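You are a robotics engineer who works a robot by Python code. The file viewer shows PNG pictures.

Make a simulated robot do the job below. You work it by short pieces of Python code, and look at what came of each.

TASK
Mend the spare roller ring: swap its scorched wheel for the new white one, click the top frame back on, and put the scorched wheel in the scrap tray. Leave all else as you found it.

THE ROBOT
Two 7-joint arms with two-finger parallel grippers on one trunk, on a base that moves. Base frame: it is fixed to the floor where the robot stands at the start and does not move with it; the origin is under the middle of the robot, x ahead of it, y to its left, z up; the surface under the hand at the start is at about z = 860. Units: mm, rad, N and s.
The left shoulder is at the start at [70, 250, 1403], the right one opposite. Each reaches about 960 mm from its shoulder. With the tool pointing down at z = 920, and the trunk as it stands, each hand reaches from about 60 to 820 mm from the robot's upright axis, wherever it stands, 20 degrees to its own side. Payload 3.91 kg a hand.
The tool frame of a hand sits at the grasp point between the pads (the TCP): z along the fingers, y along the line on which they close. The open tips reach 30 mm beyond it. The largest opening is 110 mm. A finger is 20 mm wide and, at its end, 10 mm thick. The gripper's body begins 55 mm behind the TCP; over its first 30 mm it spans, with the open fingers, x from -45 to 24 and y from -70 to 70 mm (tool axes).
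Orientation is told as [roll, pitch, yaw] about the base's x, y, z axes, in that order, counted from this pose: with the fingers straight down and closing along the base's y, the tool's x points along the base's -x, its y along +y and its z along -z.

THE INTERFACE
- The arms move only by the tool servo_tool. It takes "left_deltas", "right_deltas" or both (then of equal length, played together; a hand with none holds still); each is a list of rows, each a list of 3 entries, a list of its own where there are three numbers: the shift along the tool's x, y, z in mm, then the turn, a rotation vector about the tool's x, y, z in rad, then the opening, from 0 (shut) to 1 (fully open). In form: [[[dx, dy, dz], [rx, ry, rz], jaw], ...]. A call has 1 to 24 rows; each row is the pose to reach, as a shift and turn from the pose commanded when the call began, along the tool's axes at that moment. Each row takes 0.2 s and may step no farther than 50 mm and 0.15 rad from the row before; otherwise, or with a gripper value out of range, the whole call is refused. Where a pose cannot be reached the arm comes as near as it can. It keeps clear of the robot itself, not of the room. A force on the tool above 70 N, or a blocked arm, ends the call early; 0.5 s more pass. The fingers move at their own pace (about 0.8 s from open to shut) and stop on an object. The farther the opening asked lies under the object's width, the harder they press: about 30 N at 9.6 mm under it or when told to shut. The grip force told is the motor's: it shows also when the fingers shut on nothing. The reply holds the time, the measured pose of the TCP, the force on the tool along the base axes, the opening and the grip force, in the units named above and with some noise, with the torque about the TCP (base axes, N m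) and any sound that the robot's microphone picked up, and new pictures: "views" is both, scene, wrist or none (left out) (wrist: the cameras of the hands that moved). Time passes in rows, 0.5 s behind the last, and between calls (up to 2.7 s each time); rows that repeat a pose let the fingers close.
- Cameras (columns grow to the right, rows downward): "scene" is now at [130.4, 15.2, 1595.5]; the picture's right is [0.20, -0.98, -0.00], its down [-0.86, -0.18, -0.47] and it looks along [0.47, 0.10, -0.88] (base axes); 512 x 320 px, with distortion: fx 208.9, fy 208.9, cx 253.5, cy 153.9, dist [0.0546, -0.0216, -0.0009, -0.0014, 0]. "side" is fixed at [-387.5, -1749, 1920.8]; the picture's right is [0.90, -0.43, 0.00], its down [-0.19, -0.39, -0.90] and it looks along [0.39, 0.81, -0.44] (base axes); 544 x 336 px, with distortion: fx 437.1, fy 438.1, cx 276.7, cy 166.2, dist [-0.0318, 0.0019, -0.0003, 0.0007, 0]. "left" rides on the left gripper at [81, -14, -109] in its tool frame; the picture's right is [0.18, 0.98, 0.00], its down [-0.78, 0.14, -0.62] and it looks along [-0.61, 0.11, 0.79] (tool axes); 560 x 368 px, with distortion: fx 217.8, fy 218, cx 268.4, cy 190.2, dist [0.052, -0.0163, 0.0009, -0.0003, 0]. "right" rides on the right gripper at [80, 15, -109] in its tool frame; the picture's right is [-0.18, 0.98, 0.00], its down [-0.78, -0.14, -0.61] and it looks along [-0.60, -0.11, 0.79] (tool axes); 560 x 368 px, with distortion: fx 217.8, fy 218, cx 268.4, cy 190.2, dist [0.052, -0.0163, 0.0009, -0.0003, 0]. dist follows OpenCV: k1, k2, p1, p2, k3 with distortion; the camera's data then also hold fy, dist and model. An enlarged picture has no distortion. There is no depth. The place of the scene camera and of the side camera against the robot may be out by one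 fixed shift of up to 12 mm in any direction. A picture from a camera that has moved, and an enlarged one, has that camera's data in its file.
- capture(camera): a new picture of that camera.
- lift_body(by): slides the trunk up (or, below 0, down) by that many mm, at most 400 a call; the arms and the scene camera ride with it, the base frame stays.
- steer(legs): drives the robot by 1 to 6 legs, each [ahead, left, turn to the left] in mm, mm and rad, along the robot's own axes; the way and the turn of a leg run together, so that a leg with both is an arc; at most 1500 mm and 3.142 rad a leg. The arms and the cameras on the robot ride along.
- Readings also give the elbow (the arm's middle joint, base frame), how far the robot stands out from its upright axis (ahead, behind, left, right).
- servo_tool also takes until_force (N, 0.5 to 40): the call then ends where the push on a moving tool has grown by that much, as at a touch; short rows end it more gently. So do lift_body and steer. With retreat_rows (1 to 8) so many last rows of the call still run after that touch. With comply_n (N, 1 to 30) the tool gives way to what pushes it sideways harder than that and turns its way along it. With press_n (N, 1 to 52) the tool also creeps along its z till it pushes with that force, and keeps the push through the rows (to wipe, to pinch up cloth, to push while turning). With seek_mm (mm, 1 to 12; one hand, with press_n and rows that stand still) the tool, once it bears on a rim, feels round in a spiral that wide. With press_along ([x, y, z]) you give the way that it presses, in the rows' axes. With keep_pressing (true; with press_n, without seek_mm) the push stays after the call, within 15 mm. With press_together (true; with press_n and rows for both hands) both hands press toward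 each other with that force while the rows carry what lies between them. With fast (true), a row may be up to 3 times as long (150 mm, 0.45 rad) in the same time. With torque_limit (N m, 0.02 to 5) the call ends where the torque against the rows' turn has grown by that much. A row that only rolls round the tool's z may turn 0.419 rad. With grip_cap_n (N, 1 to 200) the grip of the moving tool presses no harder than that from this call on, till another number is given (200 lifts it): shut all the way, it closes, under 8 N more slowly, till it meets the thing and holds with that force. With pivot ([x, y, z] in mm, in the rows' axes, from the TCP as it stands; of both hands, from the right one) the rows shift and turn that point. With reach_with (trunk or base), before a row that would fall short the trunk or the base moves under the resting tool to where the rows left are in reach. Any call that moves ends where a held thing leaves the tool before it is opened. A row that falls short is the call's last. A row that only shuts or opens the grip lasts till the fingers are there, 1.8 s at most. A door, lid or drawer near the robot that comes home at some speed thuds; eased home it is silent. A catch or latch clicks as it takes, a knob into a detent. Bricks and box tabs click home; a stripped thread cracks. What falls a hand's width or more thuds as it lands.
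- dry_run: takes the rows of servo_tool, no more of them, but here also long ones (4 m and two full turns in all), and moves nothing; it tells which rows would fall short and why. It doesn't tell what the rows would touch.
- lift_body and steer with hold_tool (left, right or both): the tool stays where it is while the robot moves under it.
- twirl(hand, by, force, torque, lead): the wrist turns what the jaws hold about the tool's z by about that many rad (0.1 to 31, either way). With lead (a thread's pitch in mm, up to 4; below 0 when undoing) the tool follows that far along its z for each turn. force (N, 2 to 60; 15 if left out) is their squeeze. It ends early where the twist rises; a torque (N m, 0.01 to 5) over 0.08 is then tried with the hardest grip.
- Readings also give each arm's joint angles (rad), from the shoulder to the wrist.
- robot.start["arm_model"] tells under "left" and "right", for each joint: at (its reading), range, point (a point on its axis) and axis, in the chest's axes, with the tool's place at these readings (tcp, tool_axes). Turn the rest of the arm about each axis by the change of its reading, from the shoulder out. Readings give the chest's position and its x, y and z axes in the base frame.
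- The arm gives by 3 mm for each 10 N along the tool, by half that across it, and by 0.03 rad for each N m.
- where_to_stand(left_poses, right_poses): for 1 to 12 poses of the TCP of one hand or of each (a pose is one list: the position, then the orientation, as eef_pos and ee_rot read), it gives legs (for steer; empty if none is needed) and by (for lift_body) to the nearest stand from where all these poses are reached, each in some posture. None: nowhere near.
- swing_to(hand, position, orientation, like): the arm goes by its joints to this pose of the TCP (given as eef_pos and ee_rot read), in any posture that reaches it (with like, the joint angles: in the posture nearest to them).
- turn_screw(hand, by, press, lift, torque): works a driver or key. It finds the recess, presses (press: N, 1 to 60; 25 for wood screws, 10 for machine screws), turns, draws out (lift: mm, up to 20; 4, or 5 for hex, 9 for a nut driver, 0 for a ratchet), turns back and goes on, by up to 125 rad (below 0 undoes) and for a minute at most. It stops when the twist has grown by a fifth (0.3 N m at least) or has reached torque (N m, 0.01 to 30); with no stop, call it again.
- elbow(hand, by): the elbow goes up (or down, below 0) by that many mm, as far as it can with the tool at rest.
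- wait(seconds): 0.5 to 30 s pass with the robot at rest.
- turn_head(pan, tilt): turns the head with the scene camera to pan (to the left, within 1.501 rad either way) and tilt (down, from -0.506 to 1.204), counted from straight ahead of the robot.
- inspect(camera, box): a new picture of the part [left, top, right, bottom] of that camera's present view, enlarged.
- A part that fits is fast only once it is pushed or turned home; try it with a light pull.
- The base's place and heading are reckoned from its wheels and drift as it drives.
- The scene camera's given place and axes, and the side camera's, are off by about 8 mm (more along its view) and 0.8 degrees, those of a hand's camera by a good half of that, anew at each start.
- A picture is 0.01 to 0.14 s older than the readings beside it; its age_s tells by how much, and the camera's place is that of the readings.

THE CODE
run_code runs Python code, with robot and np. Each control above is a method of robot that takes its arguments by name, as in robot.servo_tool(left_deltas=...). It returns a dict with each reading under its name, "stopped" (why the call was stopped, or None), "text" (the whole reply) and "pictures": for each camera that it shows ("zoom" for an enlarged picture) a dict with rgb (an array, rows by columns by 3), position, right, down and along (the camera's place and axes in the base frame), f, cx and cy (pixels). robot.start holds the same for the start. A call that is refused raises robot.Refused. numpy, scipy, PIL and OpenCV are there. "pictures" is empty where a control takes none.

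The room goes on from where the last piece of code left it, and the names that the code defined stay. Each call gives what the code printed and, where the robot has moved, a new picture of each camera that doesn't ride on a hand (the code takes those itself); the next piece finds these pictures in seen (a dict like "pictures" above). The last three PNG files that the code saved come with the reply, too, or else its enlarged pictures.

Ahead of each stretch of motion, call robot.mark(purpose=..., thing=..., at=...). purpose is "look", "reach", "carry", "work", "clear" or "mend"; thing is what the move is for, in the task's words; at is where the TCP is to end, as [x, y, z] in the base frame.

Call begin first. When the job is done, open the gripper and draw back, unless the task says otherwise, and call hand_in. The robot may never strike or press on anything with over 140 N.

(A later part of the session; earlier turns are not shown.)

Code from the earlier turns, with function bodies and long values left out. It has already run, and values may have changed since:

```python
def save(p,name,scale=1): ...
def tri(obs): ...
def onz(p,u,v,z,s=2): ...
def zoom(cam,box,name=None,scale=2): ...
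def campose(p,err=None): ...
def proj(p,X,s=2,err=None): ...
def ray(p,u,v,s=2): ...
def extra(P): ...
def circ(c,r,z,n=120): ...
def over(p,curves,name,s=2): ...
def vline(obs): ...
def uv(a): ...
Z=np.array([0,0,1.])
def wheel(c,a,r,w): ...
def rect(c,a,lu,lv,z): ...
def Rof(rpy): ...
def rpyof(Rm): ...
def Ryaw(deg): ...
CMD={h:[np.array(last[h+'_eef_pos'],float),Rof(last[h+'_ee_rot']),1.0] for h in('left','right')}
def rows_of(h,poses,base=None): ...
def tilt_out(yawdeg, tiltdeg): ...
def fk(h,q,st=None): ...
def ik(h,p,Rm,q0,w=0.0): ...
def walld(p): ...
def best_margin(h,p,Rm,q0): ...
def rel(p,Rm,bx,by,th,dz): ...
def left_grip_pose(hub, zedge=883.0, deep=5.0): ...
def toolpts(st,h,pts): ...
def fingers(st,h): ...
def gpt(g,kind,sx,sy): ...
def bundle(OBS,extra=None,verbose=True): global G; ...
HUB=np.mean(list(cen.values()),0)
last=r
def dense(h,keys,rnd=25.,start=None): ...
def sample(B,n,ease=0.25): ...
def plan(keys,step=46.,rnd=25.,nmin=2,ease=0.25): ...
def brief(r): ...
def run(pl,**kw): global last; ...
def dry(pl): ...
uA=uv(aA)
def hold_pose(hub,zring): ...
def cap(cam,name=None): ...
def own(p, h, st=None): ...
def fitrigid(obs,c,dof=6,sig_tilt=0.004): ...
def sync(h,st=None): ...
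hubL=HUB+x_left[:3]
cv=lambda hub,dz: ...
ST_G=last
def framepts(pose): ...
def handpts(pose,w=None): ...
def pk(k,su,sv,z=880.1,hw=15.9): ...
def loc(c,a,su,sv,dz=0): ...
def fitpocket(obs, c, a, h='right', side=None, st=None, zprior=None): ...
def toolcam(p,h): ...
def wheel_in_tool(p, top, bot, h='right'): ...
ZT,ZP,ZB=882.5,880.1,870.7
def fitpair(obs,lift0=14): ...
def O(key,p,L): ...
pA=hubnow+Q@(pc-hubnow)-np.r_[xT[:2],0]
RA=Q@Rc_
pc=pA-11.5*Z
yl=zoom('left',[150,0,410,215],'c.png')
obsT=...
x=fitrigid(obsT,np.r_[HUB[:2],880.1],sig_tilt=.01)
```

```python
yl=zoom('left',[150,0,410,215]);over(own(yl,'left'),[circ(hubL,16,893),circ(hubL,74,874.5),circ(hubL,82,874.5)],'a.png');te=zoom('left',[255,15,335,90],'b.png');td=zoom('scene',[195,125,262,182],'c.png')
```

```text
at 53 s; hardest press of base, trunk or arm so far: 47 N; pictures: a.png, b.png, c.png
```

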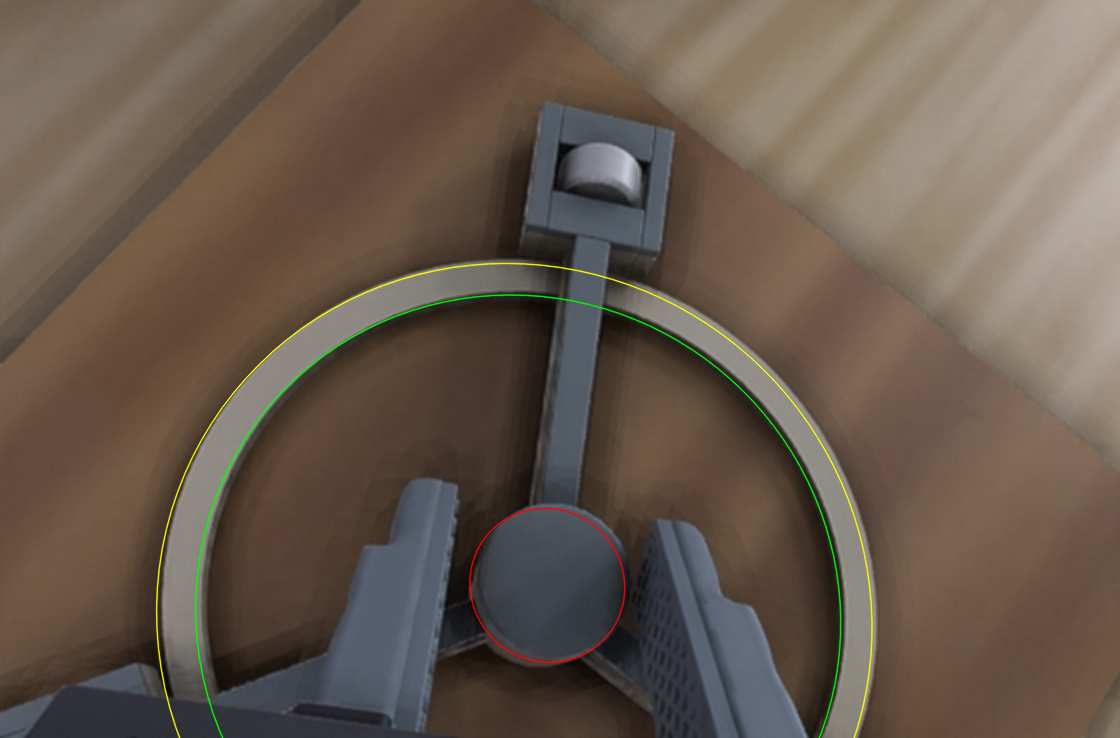

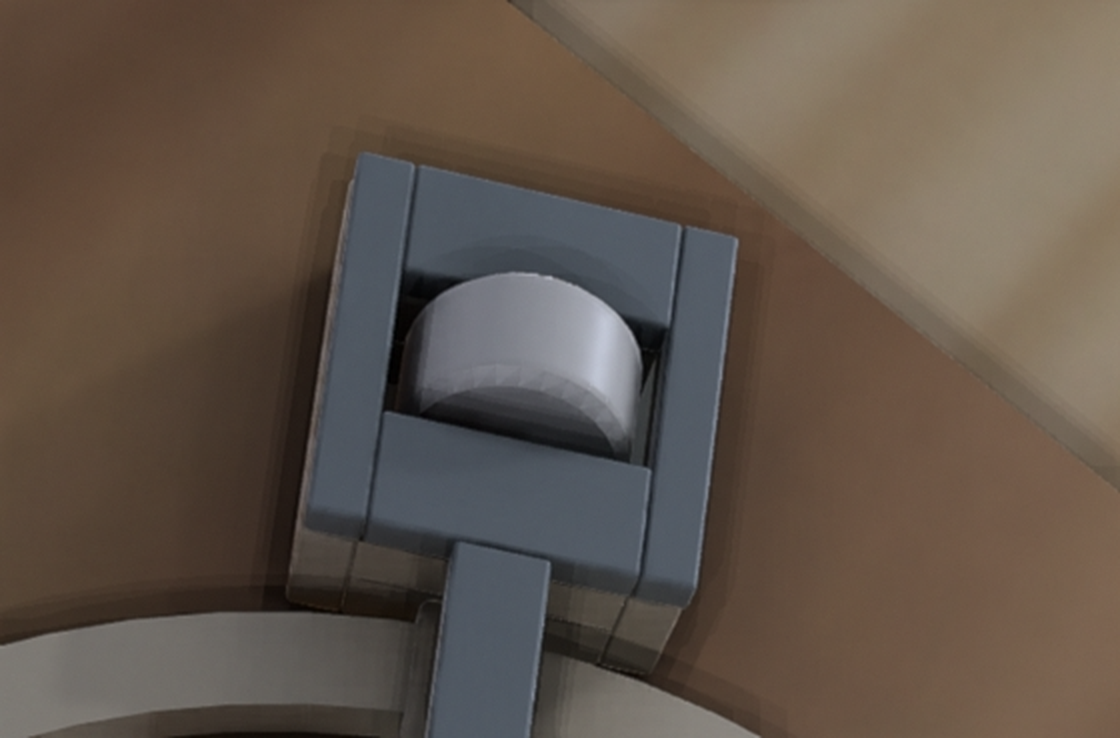

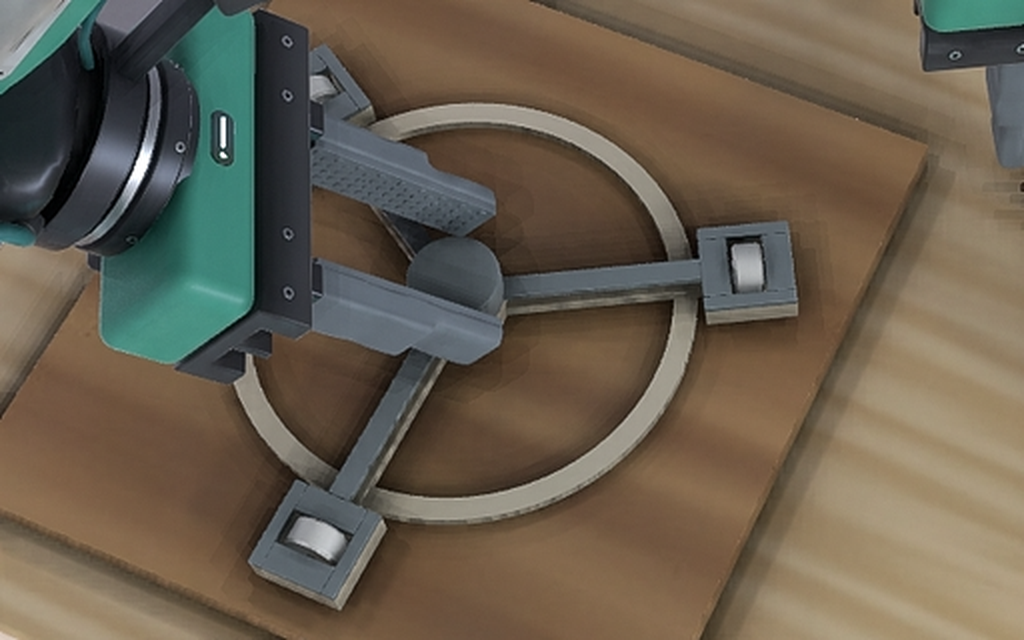

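```python
pg=pc+3*Z+0.6*RA[:,1]
r=run({'left':[(pg,RA,.33),(pg,RA,0.)]})
h1=zoom('side',[262,158,276,168],'a.png')
robot.mark(purpose='work',thing='top frame, clicked on',at=np.array(last['left_eef_pos']).tolist())
r=run({'left':[(pg-dz*Z+0.3*dz*uA,RA,0.) for dz in(1.2,2.4,3.6,4.8,6,7.2)]},until_force=24);ST17=last
ta=zoom('right',[385,45,495,140],'b.png');ys=zoom('side',[245,147,295,180],'c.png')
```

```text
t 53.4 stopped: None
left [478.9, 219.0, 913.1] err [ 1.09 -0.91 -0.79] rot err [3.72 5.96 1.36] F [-0.1, -0.4, -0.1]  T [0.02, 0.0, -0.02] w 30.5 g 30.5
right [570.7, 12.3, 932.2] err [-0.2 -0.6  0.2] rot err [-3.1   3.22  0.99] F [1.1, 0.2, 0.5]  T [-0.02, -0.04, -0.02] w 26.5 g 0.0
{"left joints allow a turn about the tool's z of": [3.142, -2.793], 'heard': 'snap', 'hardest press of base, trunk or arm so far': '47 N'}
t 54.8 stopped: None
left [480.8, 219.9, 912.0] err [2.33 2.05 5.31] rot err [0.32 3.42 0.76] F [-1.7, 2.0, 18.1]  T [-0.11, 0.04, -0.04] w 30.5 g 29.6
right [569.7, 10.8, 933.4] err [-1.2 -2.1  1.4] rot err [-3.1   3.22  0.99] F [1.0, -0.1, 0.6]  T [-0.01, -0.01, -0.04] w 26.5 g 0.1
{"left joints allow a turn about the tool's z of": [3.142, -2.793], 'hardest press of base, trunk or arm so far': '47 N'}
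at 55 s; hardest press of base, trunk or arm so far: 47 N; pictures: scene, side, a.png, b.png, c.png
```

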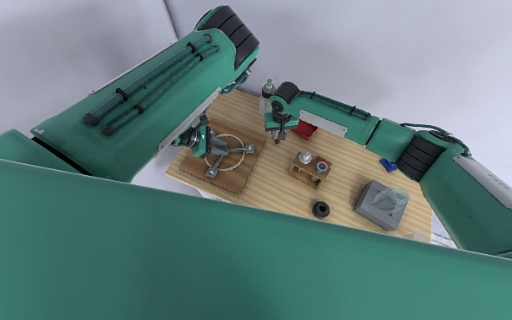

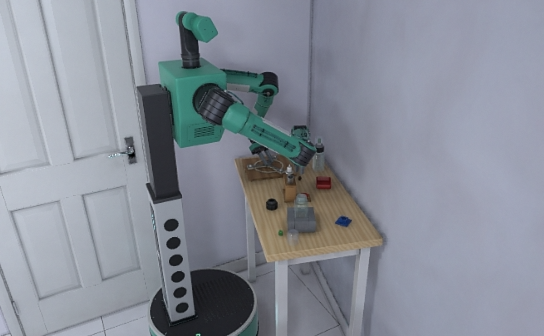

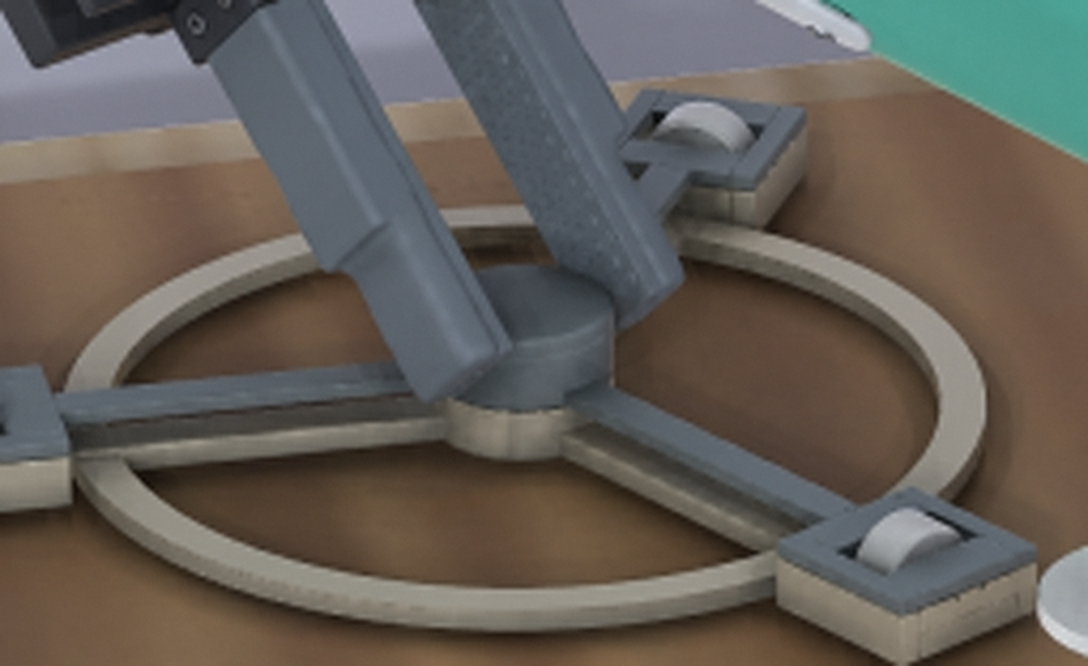

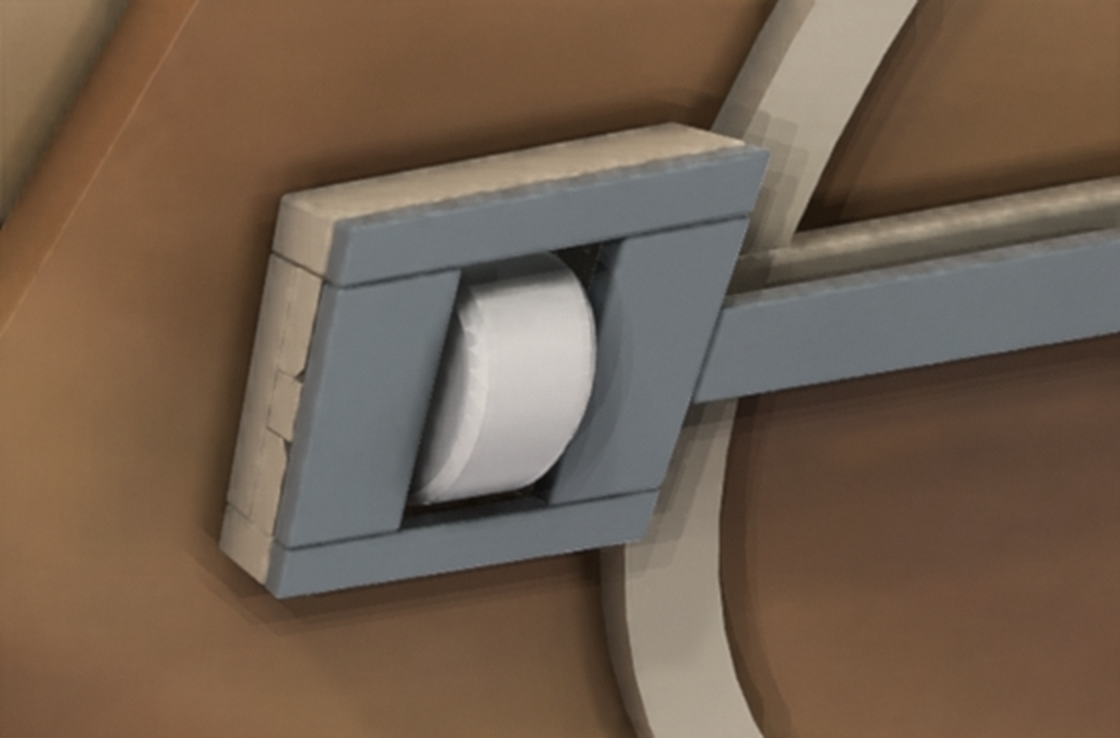

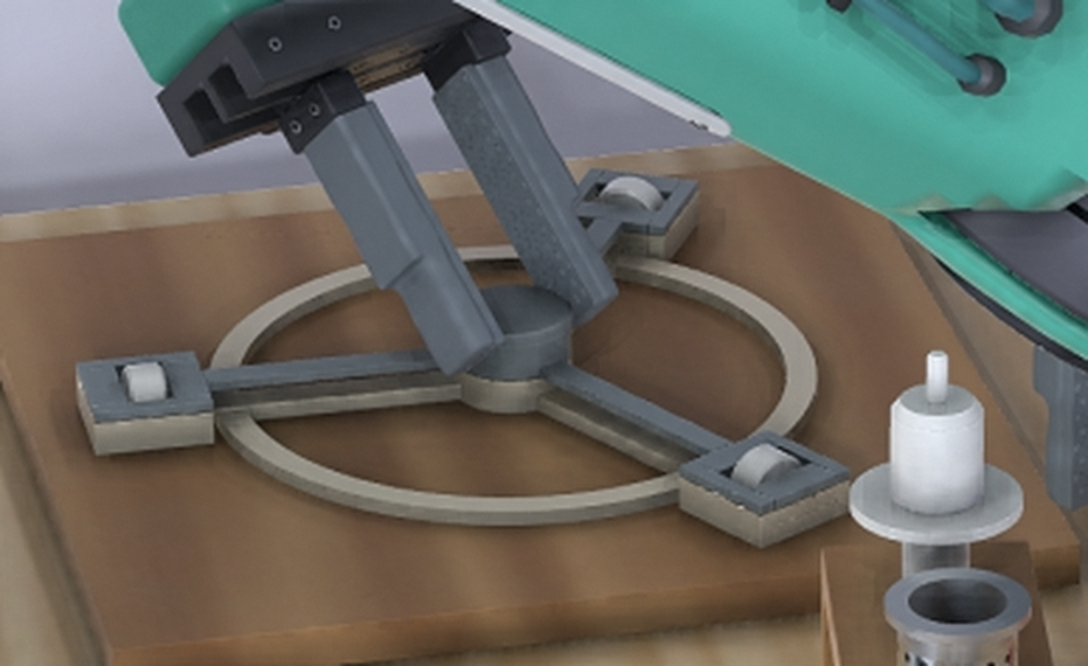

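```python
robot.mark(purpose='work',thing='top frame, tried with a light pull',at=(pg+2*Z).tolist())
r=run({'left':[(pg-3.5*Z+1*uA,RA,0.),(pg,RA,0.),(pg+2*Z,RA,0.)]})
ta=zoom('right',[385,45,495,140],'a.png');ys=zoom('side',[245,147,295,180],'b.png')
```

```text
t 55.7 stopped: None
left [480.4, 219.5, 915.1] err [ 2.59 -0.41 -0.79] rot err [5.84 5.87 1.07] F [-0.4, 0.0, -0.5]  T [0.03, 0.02, -0.02] w 30.5 g 30.0
right [570.9, 12.2, 931.8] err [ 0.  -0.7 -0.2] rot err [-1.84  2.57 -3.  ] F [-0.6, -0.6, 1.0]  T [0.04, -0.02, 0.02] w 26.5 g 0.0
{"left joints allow a turn about the tool's z of": [3.142, -2.793], 'hardest press of base, trunk or arm so far': '47 N'}
at 56 s; hardest press of base, trunk or arm so far: 47 N; pictures: scene, side, a.png, b.png
```

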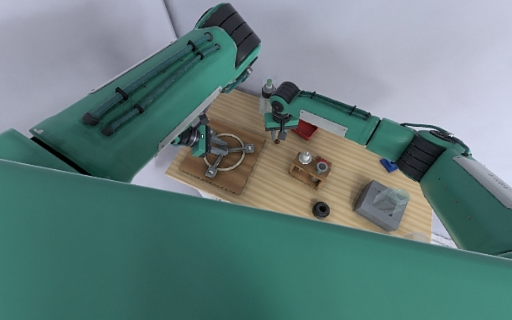

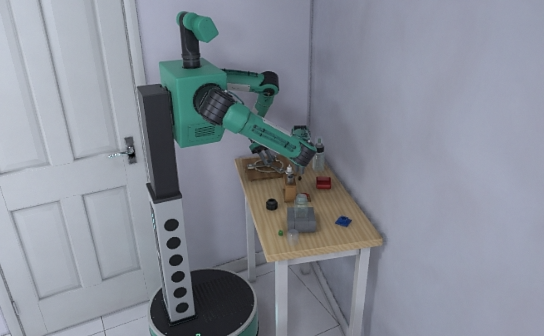

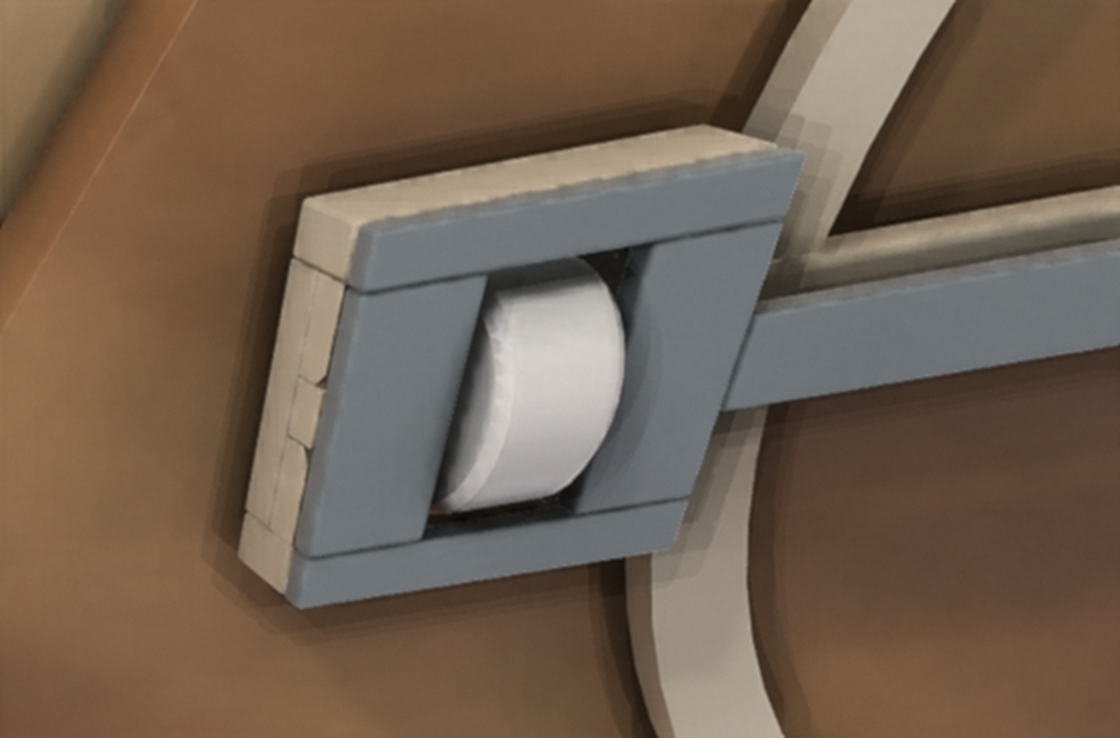

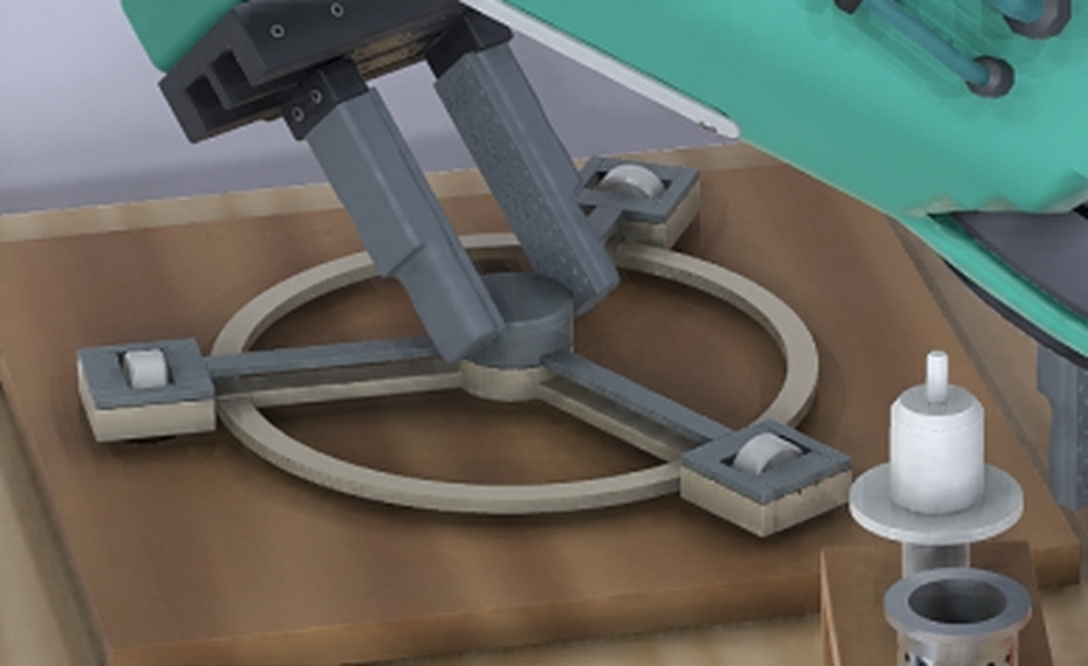

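```python
pd=pg-1.7*Z
robot.mark(purpose='clear',thing='mended roller ring',at=pd.tolist())
r=run({'left':[(pg,RA,0.),(pd,RA,0.),(pd,RA,0.48)]});ST18=last
yo=zoom('right',[240,120,310,185],'a.png');ys=zoom('side',[245,147,295,180],'b.png');yt=zoom('right',[90,150,240,260],'c.png')
```

```text
t 56.6 stopped: None
left [478.2, 219.8, 911.0] err [ 0.39 -0.11 -1.19] rot err [3.08 7.99 0.24] F [-0.1, 0.0, -0.4]  T [0.01, -0.01, -0.01] w 52.4 g 0.1
right [570.9, 12.3, 931.6] err [ 0.  -0.6 -0.4] rot err [-0.89  2.86  1.  ] F [-0.7, 0.1, -0.4]  T [-0.03, 0.01, 0.0] w 26.5 g 0.1
{"left joints allow a turn about the tool's z of": [3.142, -2.793], 'hardest press of base, trunk or arm so far': '47 N'}
at 57 s; hardest press of base, trunk or arm so far: 47 N; pictures: scene, side, a.png, b.png, c.png
```

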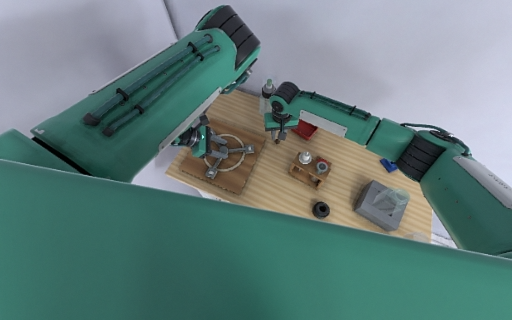

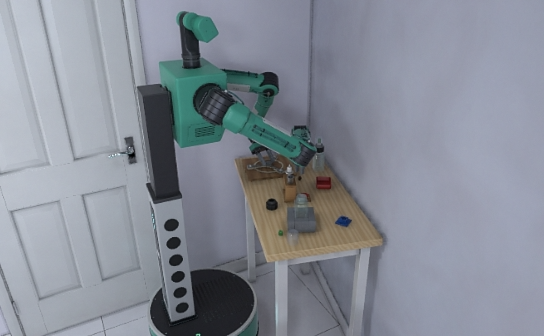

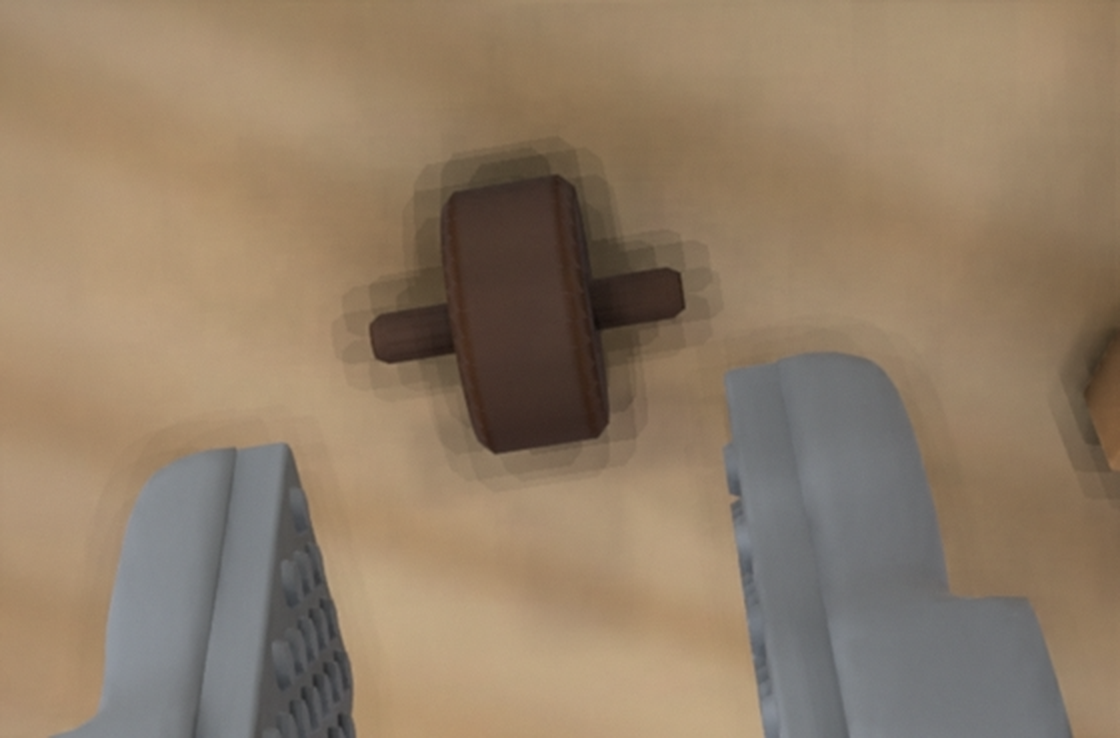

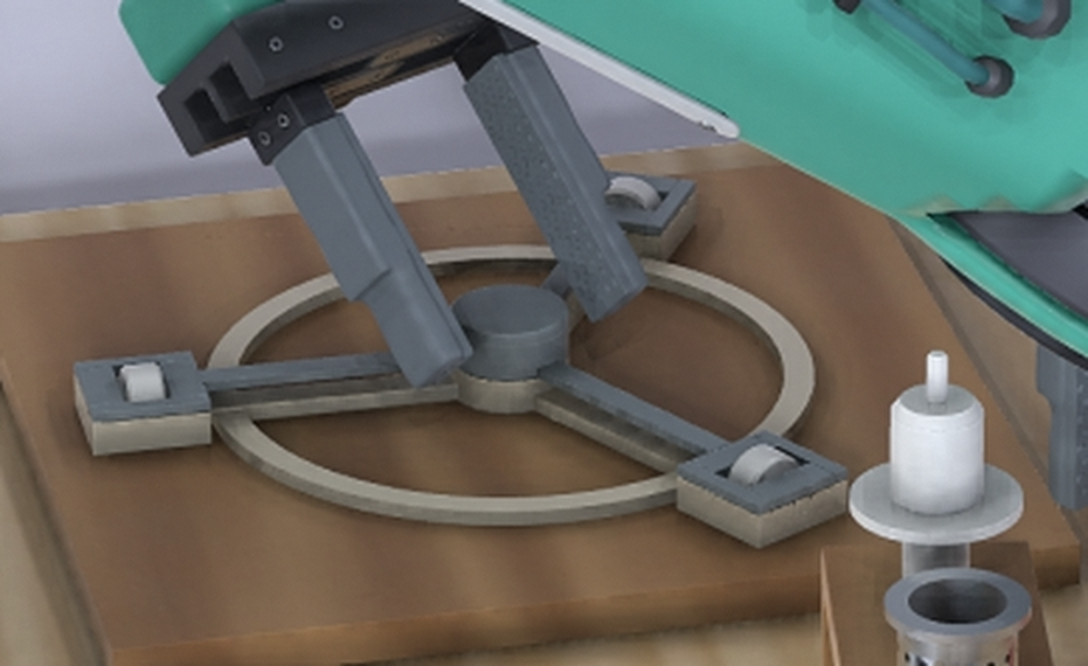

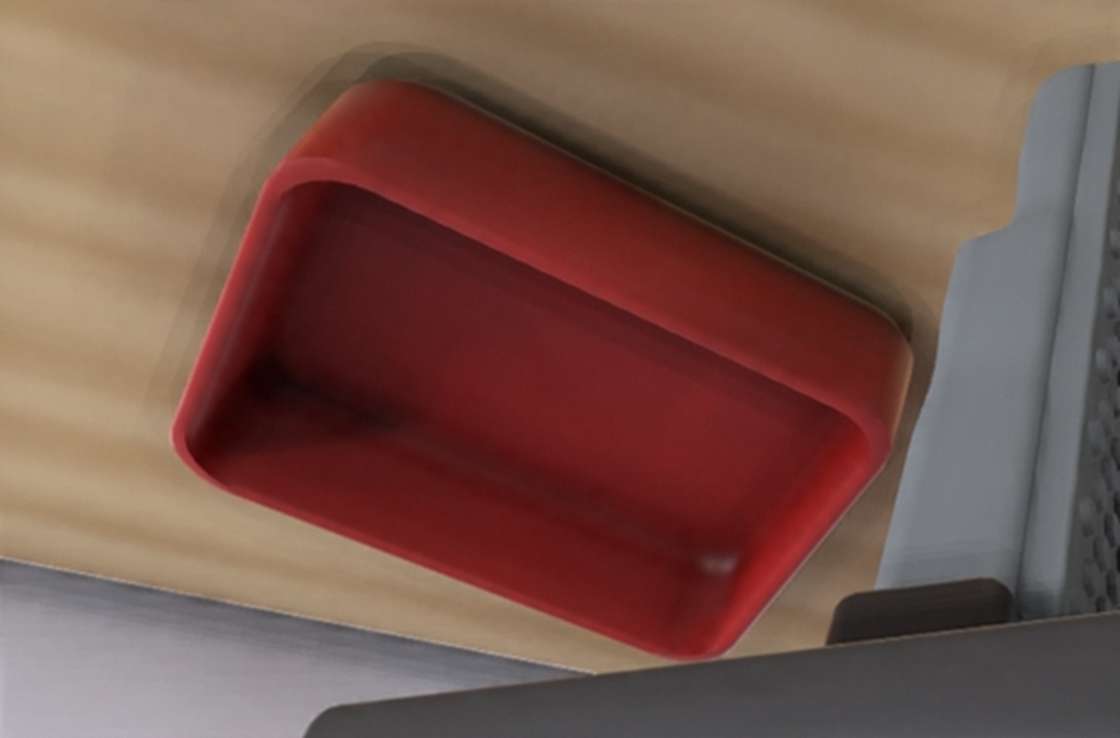

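```python
q=own(yo,'right');e1,e2=onz(q,371,340,868.6),onz(q,685,292,868.6);cW=(e1+e2)/2;print(cW,np.linalg.norm(e2-e1),np.degrees(np.arctan2(*(e2-e1)[1::-1])))
q=own(yt,'right');tc_=np.array([onz(q,u,v,883) for u,v in[(285,155),(900,440),(715,672),(165,455)]]);TRAY=tc_.mean(0);print(tc_,TRAY)
Rc_=CMD['right'][1].copy()
dR=np.r_[cW[:2],903.0]-np.array([570.6,12.2,932.0])
tgR=CMD['right'][0]+dR
outL=pd+85*Z-25*uA
pl=plan({'left':[(pd+25*Z-4*uA,RA,.6),(outL,RA,1.0)],'right':[(tgR+12*Z,Rc_,.24),(tgR,Rc_,.2)]},step=24,nmin=5,rnd=10,ease=.3)
print(len(pl['left']),tgR);dry(pl)
```

```text
[572.54  12.81 868.6 ] 24.071209586239558 106.66723848954291
[[ 604.02 -109.32  883.  ]
 [ 646.1   -32.69  883.  ]
 [ 707.17  -65.68  883.  ]
 [ 662.85 -142.47  883.  ]] [655.04 -87.54 883.  ]
5 [572.84  13.51 903.  ]
every row is in reach
at 57 s; hardest press of base, trunk or arm so far: 47 N; pictures: scene, side
```

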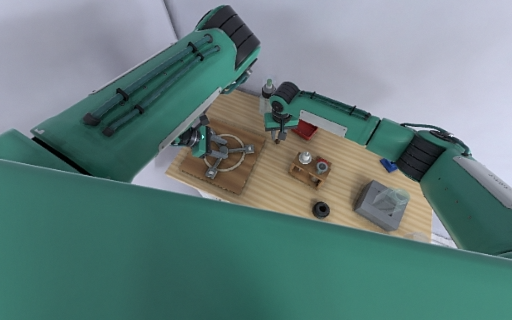

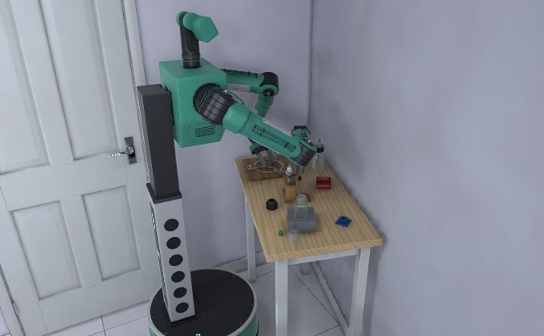

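```python
robot.mark(purpose='reach',thing='scorched wheel',at=tgR.tolist())
r=run(pl)
yo=zoom('right',[240,135,310,200],'a.png');ys=zoom('side',[285,165,315,190],'b.png');yl=cap('left','c.png')
```

```text
t 58.2 stopped: None
left [473.9, 243.8, 995.8] err [ 3.71  0.08 -1.39] rot err [10.92  2.97  1.3 ] F [0.4, 0.2, 0.4]  T [-0.01, -0.01, -0.03] w 109.7 g 0.2
right [571.3, 12.3, 905.3] err [-1.54 -1.21  2.3 ] rot err [-1.55  1.61 -1.  ] F [0.2, 0.6, 0.3]  T [0.02, -0.02, 0.03] w 22.8 g 0.1
{"left joints allow a turn about the tool's z of": [3.142, -2.793], "right joints allow a turn about the tool's z of": [2.618, -3.84], 'hardest press of base, trunk or arm so far': '47 N'}
at 58 s; hardest press of base, trunk or arm so far: 47 N; pictures: scene, side, a.png, b.png, c.png
```

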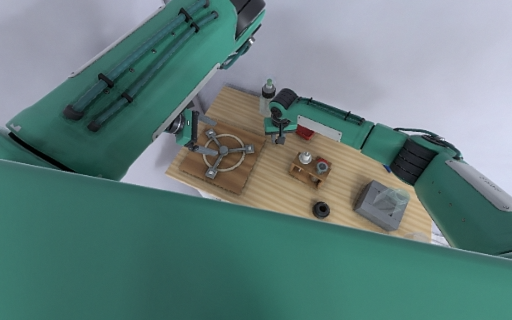

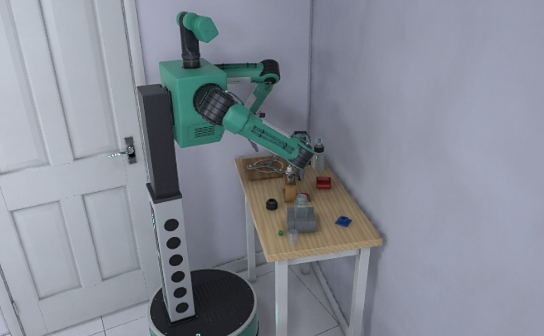

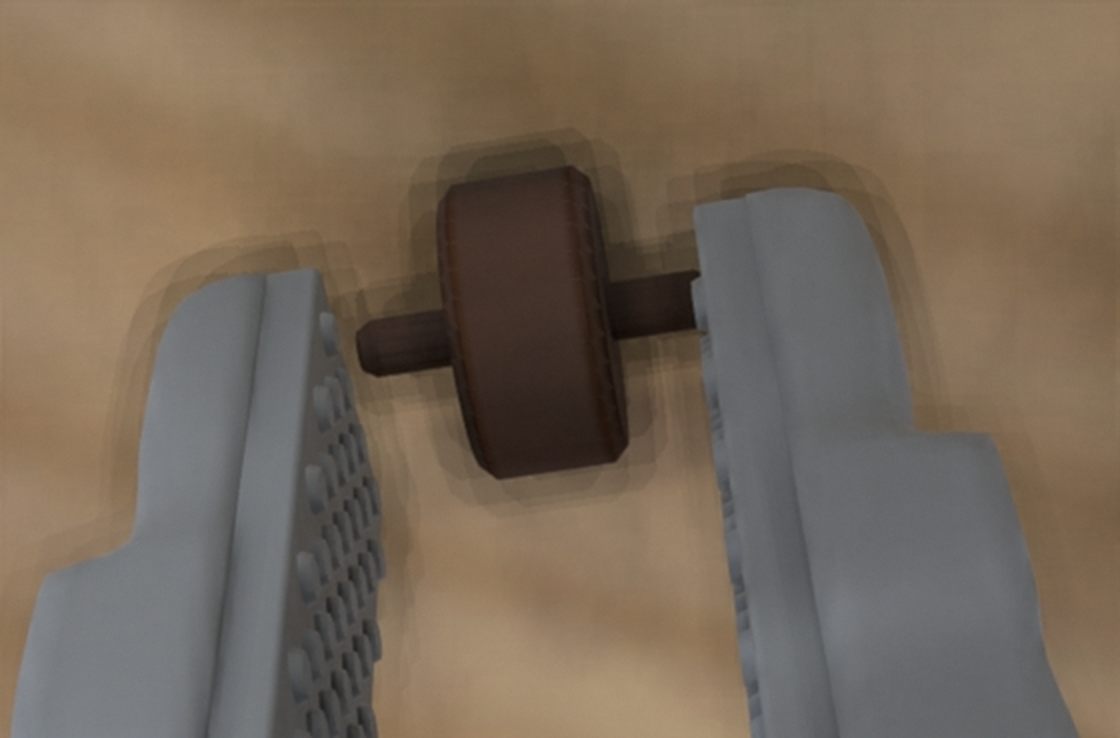

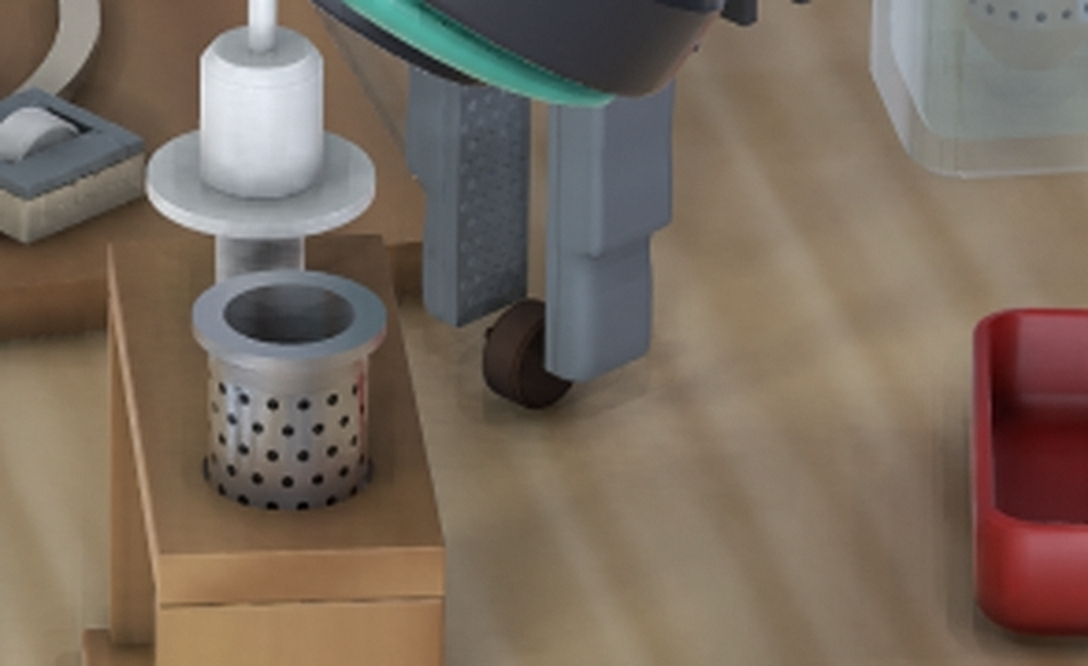

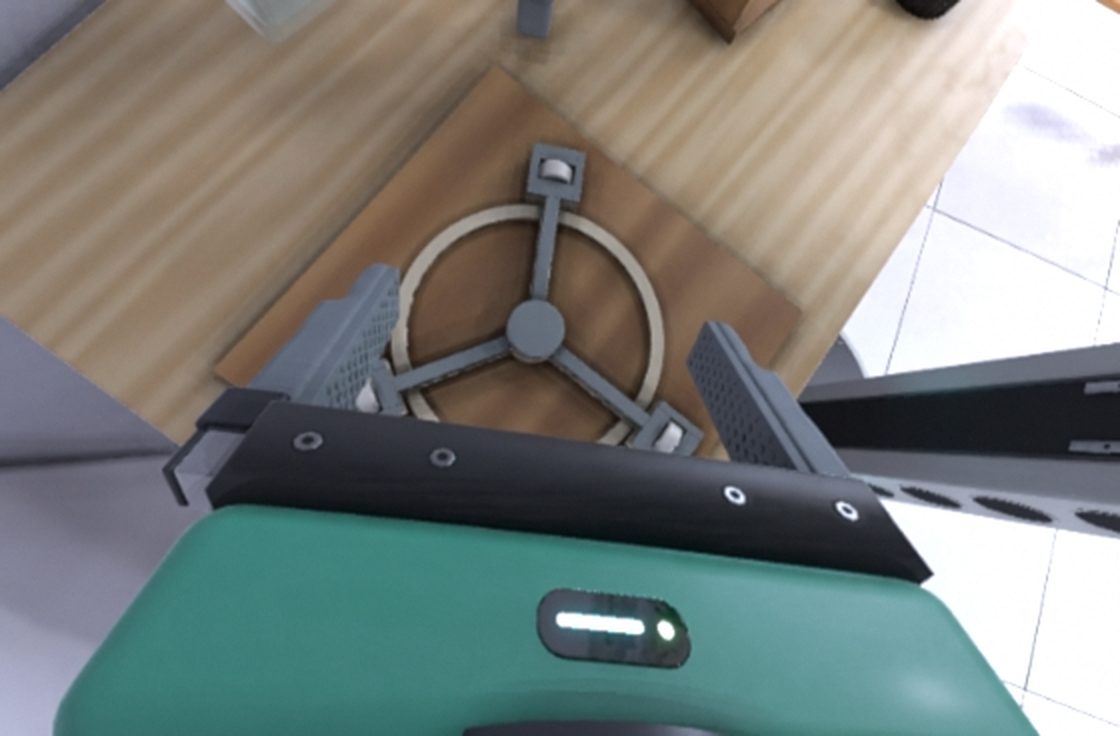

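```python
pc=CMD['right'][0]-1.6*Z+.5*Rc_[:,1]
r=run({'right':[(pc,Rc_,.16),(pc,Rc_,0.)]},grip_cap_n=12)
assert 8<r['right_width']<11
tT=np.array([651.,-87.,910.])
pl=plan({'right':[(pc+42*Z,Rc_,0.),(np.r_[tT[:2],946],Rc_,0.),(tT,Rc_,0.)]},step=30,rnd=16,ease=.3)
print([p[0].round().tolist() for p in pl['right']])
robot.mark(purpose='carry',thing='scorched wheel, to the scrap tray',at=(tT-5*Z).tolist())
r=run(pl);print(r['stands out'])
yt=zoom('right',[200,100,350,230],'a.png');ys=zoom('side',[300,160,345,195],'b.png')
```

```text
t 59.3 stopped: None
left [473.7, 243.6, 995.7] err [ 3.51 -0.12 -1.49] rot err [8.26 1.41 1.01] F [-0.5, -0.2, -0.2]  T [0.04, -0.03, 0.02] w 109.7 g 0.1
right [572.5, 13.1, 903.3] err [-0.19 -0.88  1.9 ] rot err [-2.73  5.43 -2.  ] F [-0.1, 0.4, 0.6]  T [-0.02, 0.02, 0.02] w 9.0 g 14.3
{"right joints allow a turn about the tool's z of": [2.618, -3.84], 'hardest press of base, trunk or arm so far': '47 N'}
[[573.0, 14.0, 910.0], [573.0, 14.0, 928.0], [584.0, -0.0, 944.0], [601.0, -23.0, 944.0], [619.0, -45.0, 945.0], [636.0, -68.0, 946.0], [650.0, -86.0, 937.0], [651.0, -87.0, 918.0], [651.0, -87.0, 910.0]]
t 61.6 stopped: None
left [473.4, 242.7, 996.1] err [ 3.21 -1.02 -1.09] rot err [9.76 3.36 0.6 ] F [0.3, -0.8, -0.3]  T [-0.02, -0.02, -0.02] w 109.7 g 0.1
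right [651.6, -87.6, 909.8] err [ 0.6 -0.6 -0.2] rot err [0. 0. 0.] F [0.1, 0.1, -0.5]  T [0.01, 0.0, -0.02] w 9.0 g 14.5
{"right joints allow a turn about the tool's z of": [2.967, -3.491], 'hardest press of base, trunk or arm so far': '47 N'}
[705.0, 290.0, 433.0, 428.0]
at 62 s; hardest press of base, trunk or arm so far: 47 N; pictures: scene, side, a.png, b.png
```

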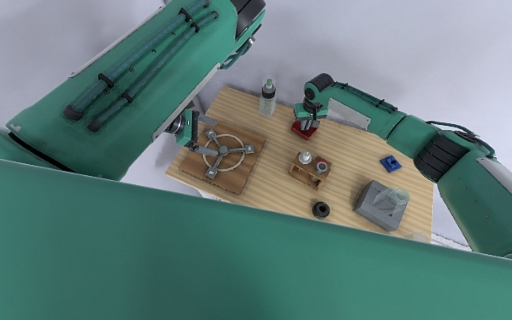

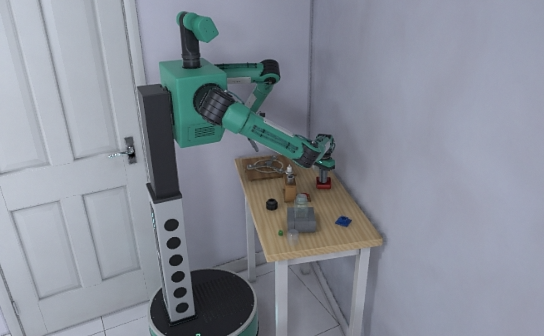

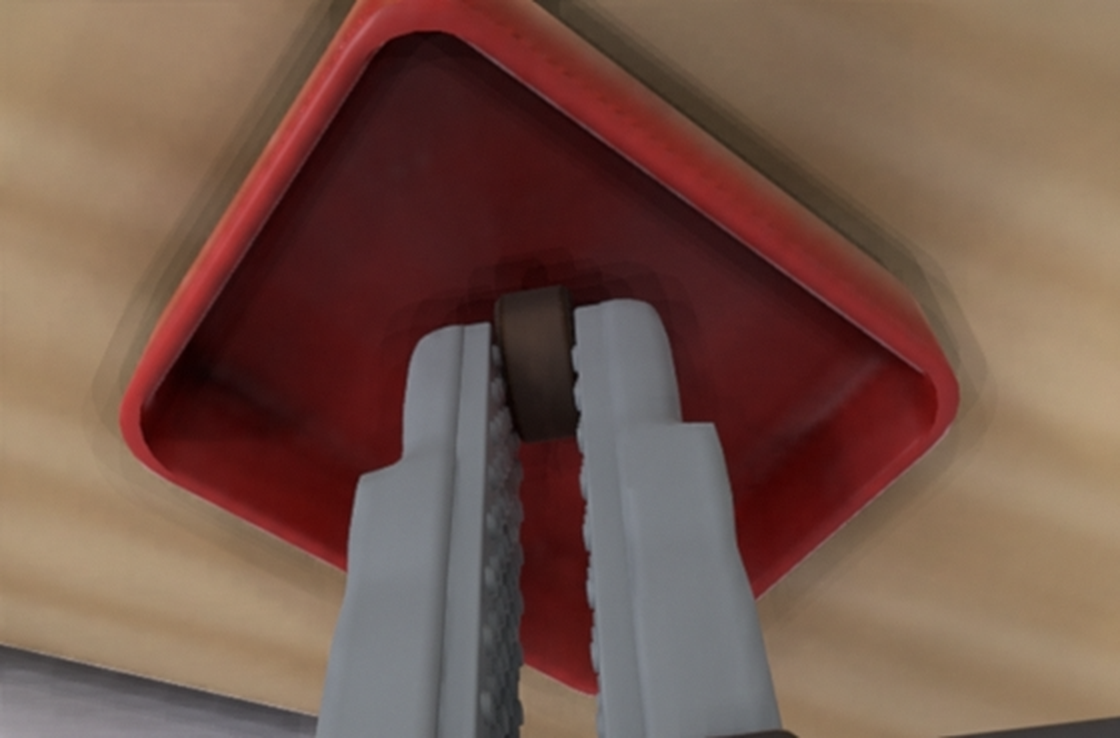

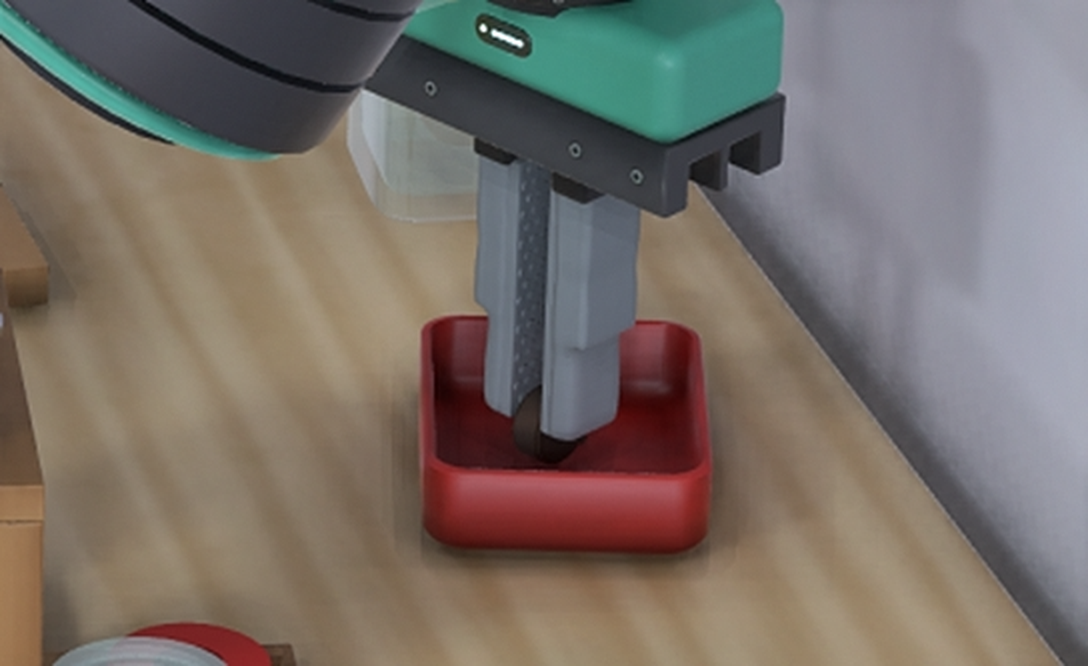

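```python
r=run({'right':[(tT-dz*Z,Rc_,0.) for dz in(2,3.5,5,6.2,7.4)]},until_force=2.5)
sync('right');pc,Rc2=CMD['right'][0].copy(),CMD['right'][1].copy()
outR=np.array([615.,-105.,1030.])
body=sample(dense('right',[(pc+45*Z,Rc2,.25),(outR,Rc2,1.0)],rnd=20,start=(pc,Rc2,.25)),6,.3)[0]
robot.mark(purpose='clear',thing='scorched wheel in the scrap tray',at=outR.tolist())
r=run({'right':[(pc,Rc2,.25)]+body},grip_cap_n=200)
f1=zoom('side',[235,140,365,240],'a.png');f2=zoom('side',[243,150,293,182],'b.png');f3=cap('right','c.png')
```

```text
t 62.9 stopped: stopped in row 4 (right hand): the force on the tool changed by as much as was asked; the commanded pose now lies on the row's line, as far along as the tool got
left [473.4, 242.8, 995.9] err [ 3.21 -0.92 -1.29] rot err [9.76 3.36 0.6 ] F [-0.1, 0.5, 0.7]  T [0.01, -0.02, 0.0] w 109.7 g 0.0
right [650.8, -88.7, 907.6] err [-0.2 -1.7  5. ] rot err [0. 0. 0.] F [0.1, -0.3, 1.4]  T [0.05, 0.02, -0.01] w 9.0 g 14.1
{"right joints allow a turn about the tool's z of": [2.967, -3.491], 'hardest press of base, trunk or arm so far': '47 N', 'stopped in row 4 (right hand)': "the force on the tool changed by as much as was asked; the commanded pose now lies on the row's line, as far along as the tool got"}
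t 64.9 stopped: None
left [473.4, 242.6, 996.0] err [ 3.21 -1.12 -1.19] rot err [9.76 3.36 0.6 ] F [0.3, 0.9, -0.5]  T [0.01, -0.01, 0.01] w 109.7 g 0.1
right [614.0, -104.3, 1030.5] err [-1.   0.7  0.5] rot err [1.31 2.5  0.01] F [-0.2, -0.1, 0.3]  T [0.03, -0.02, -0.01] w 110.0 g 0.0
{"right joints allow a turn about the tool's z of": [2.793, -3.665], 'hardest press of base, trunk or arm so far': '47 N'}
at 65 s; hardest press of base, trunk or arm so far: 47 N; pictures: scene, side, a.png, b.png, c.png
```

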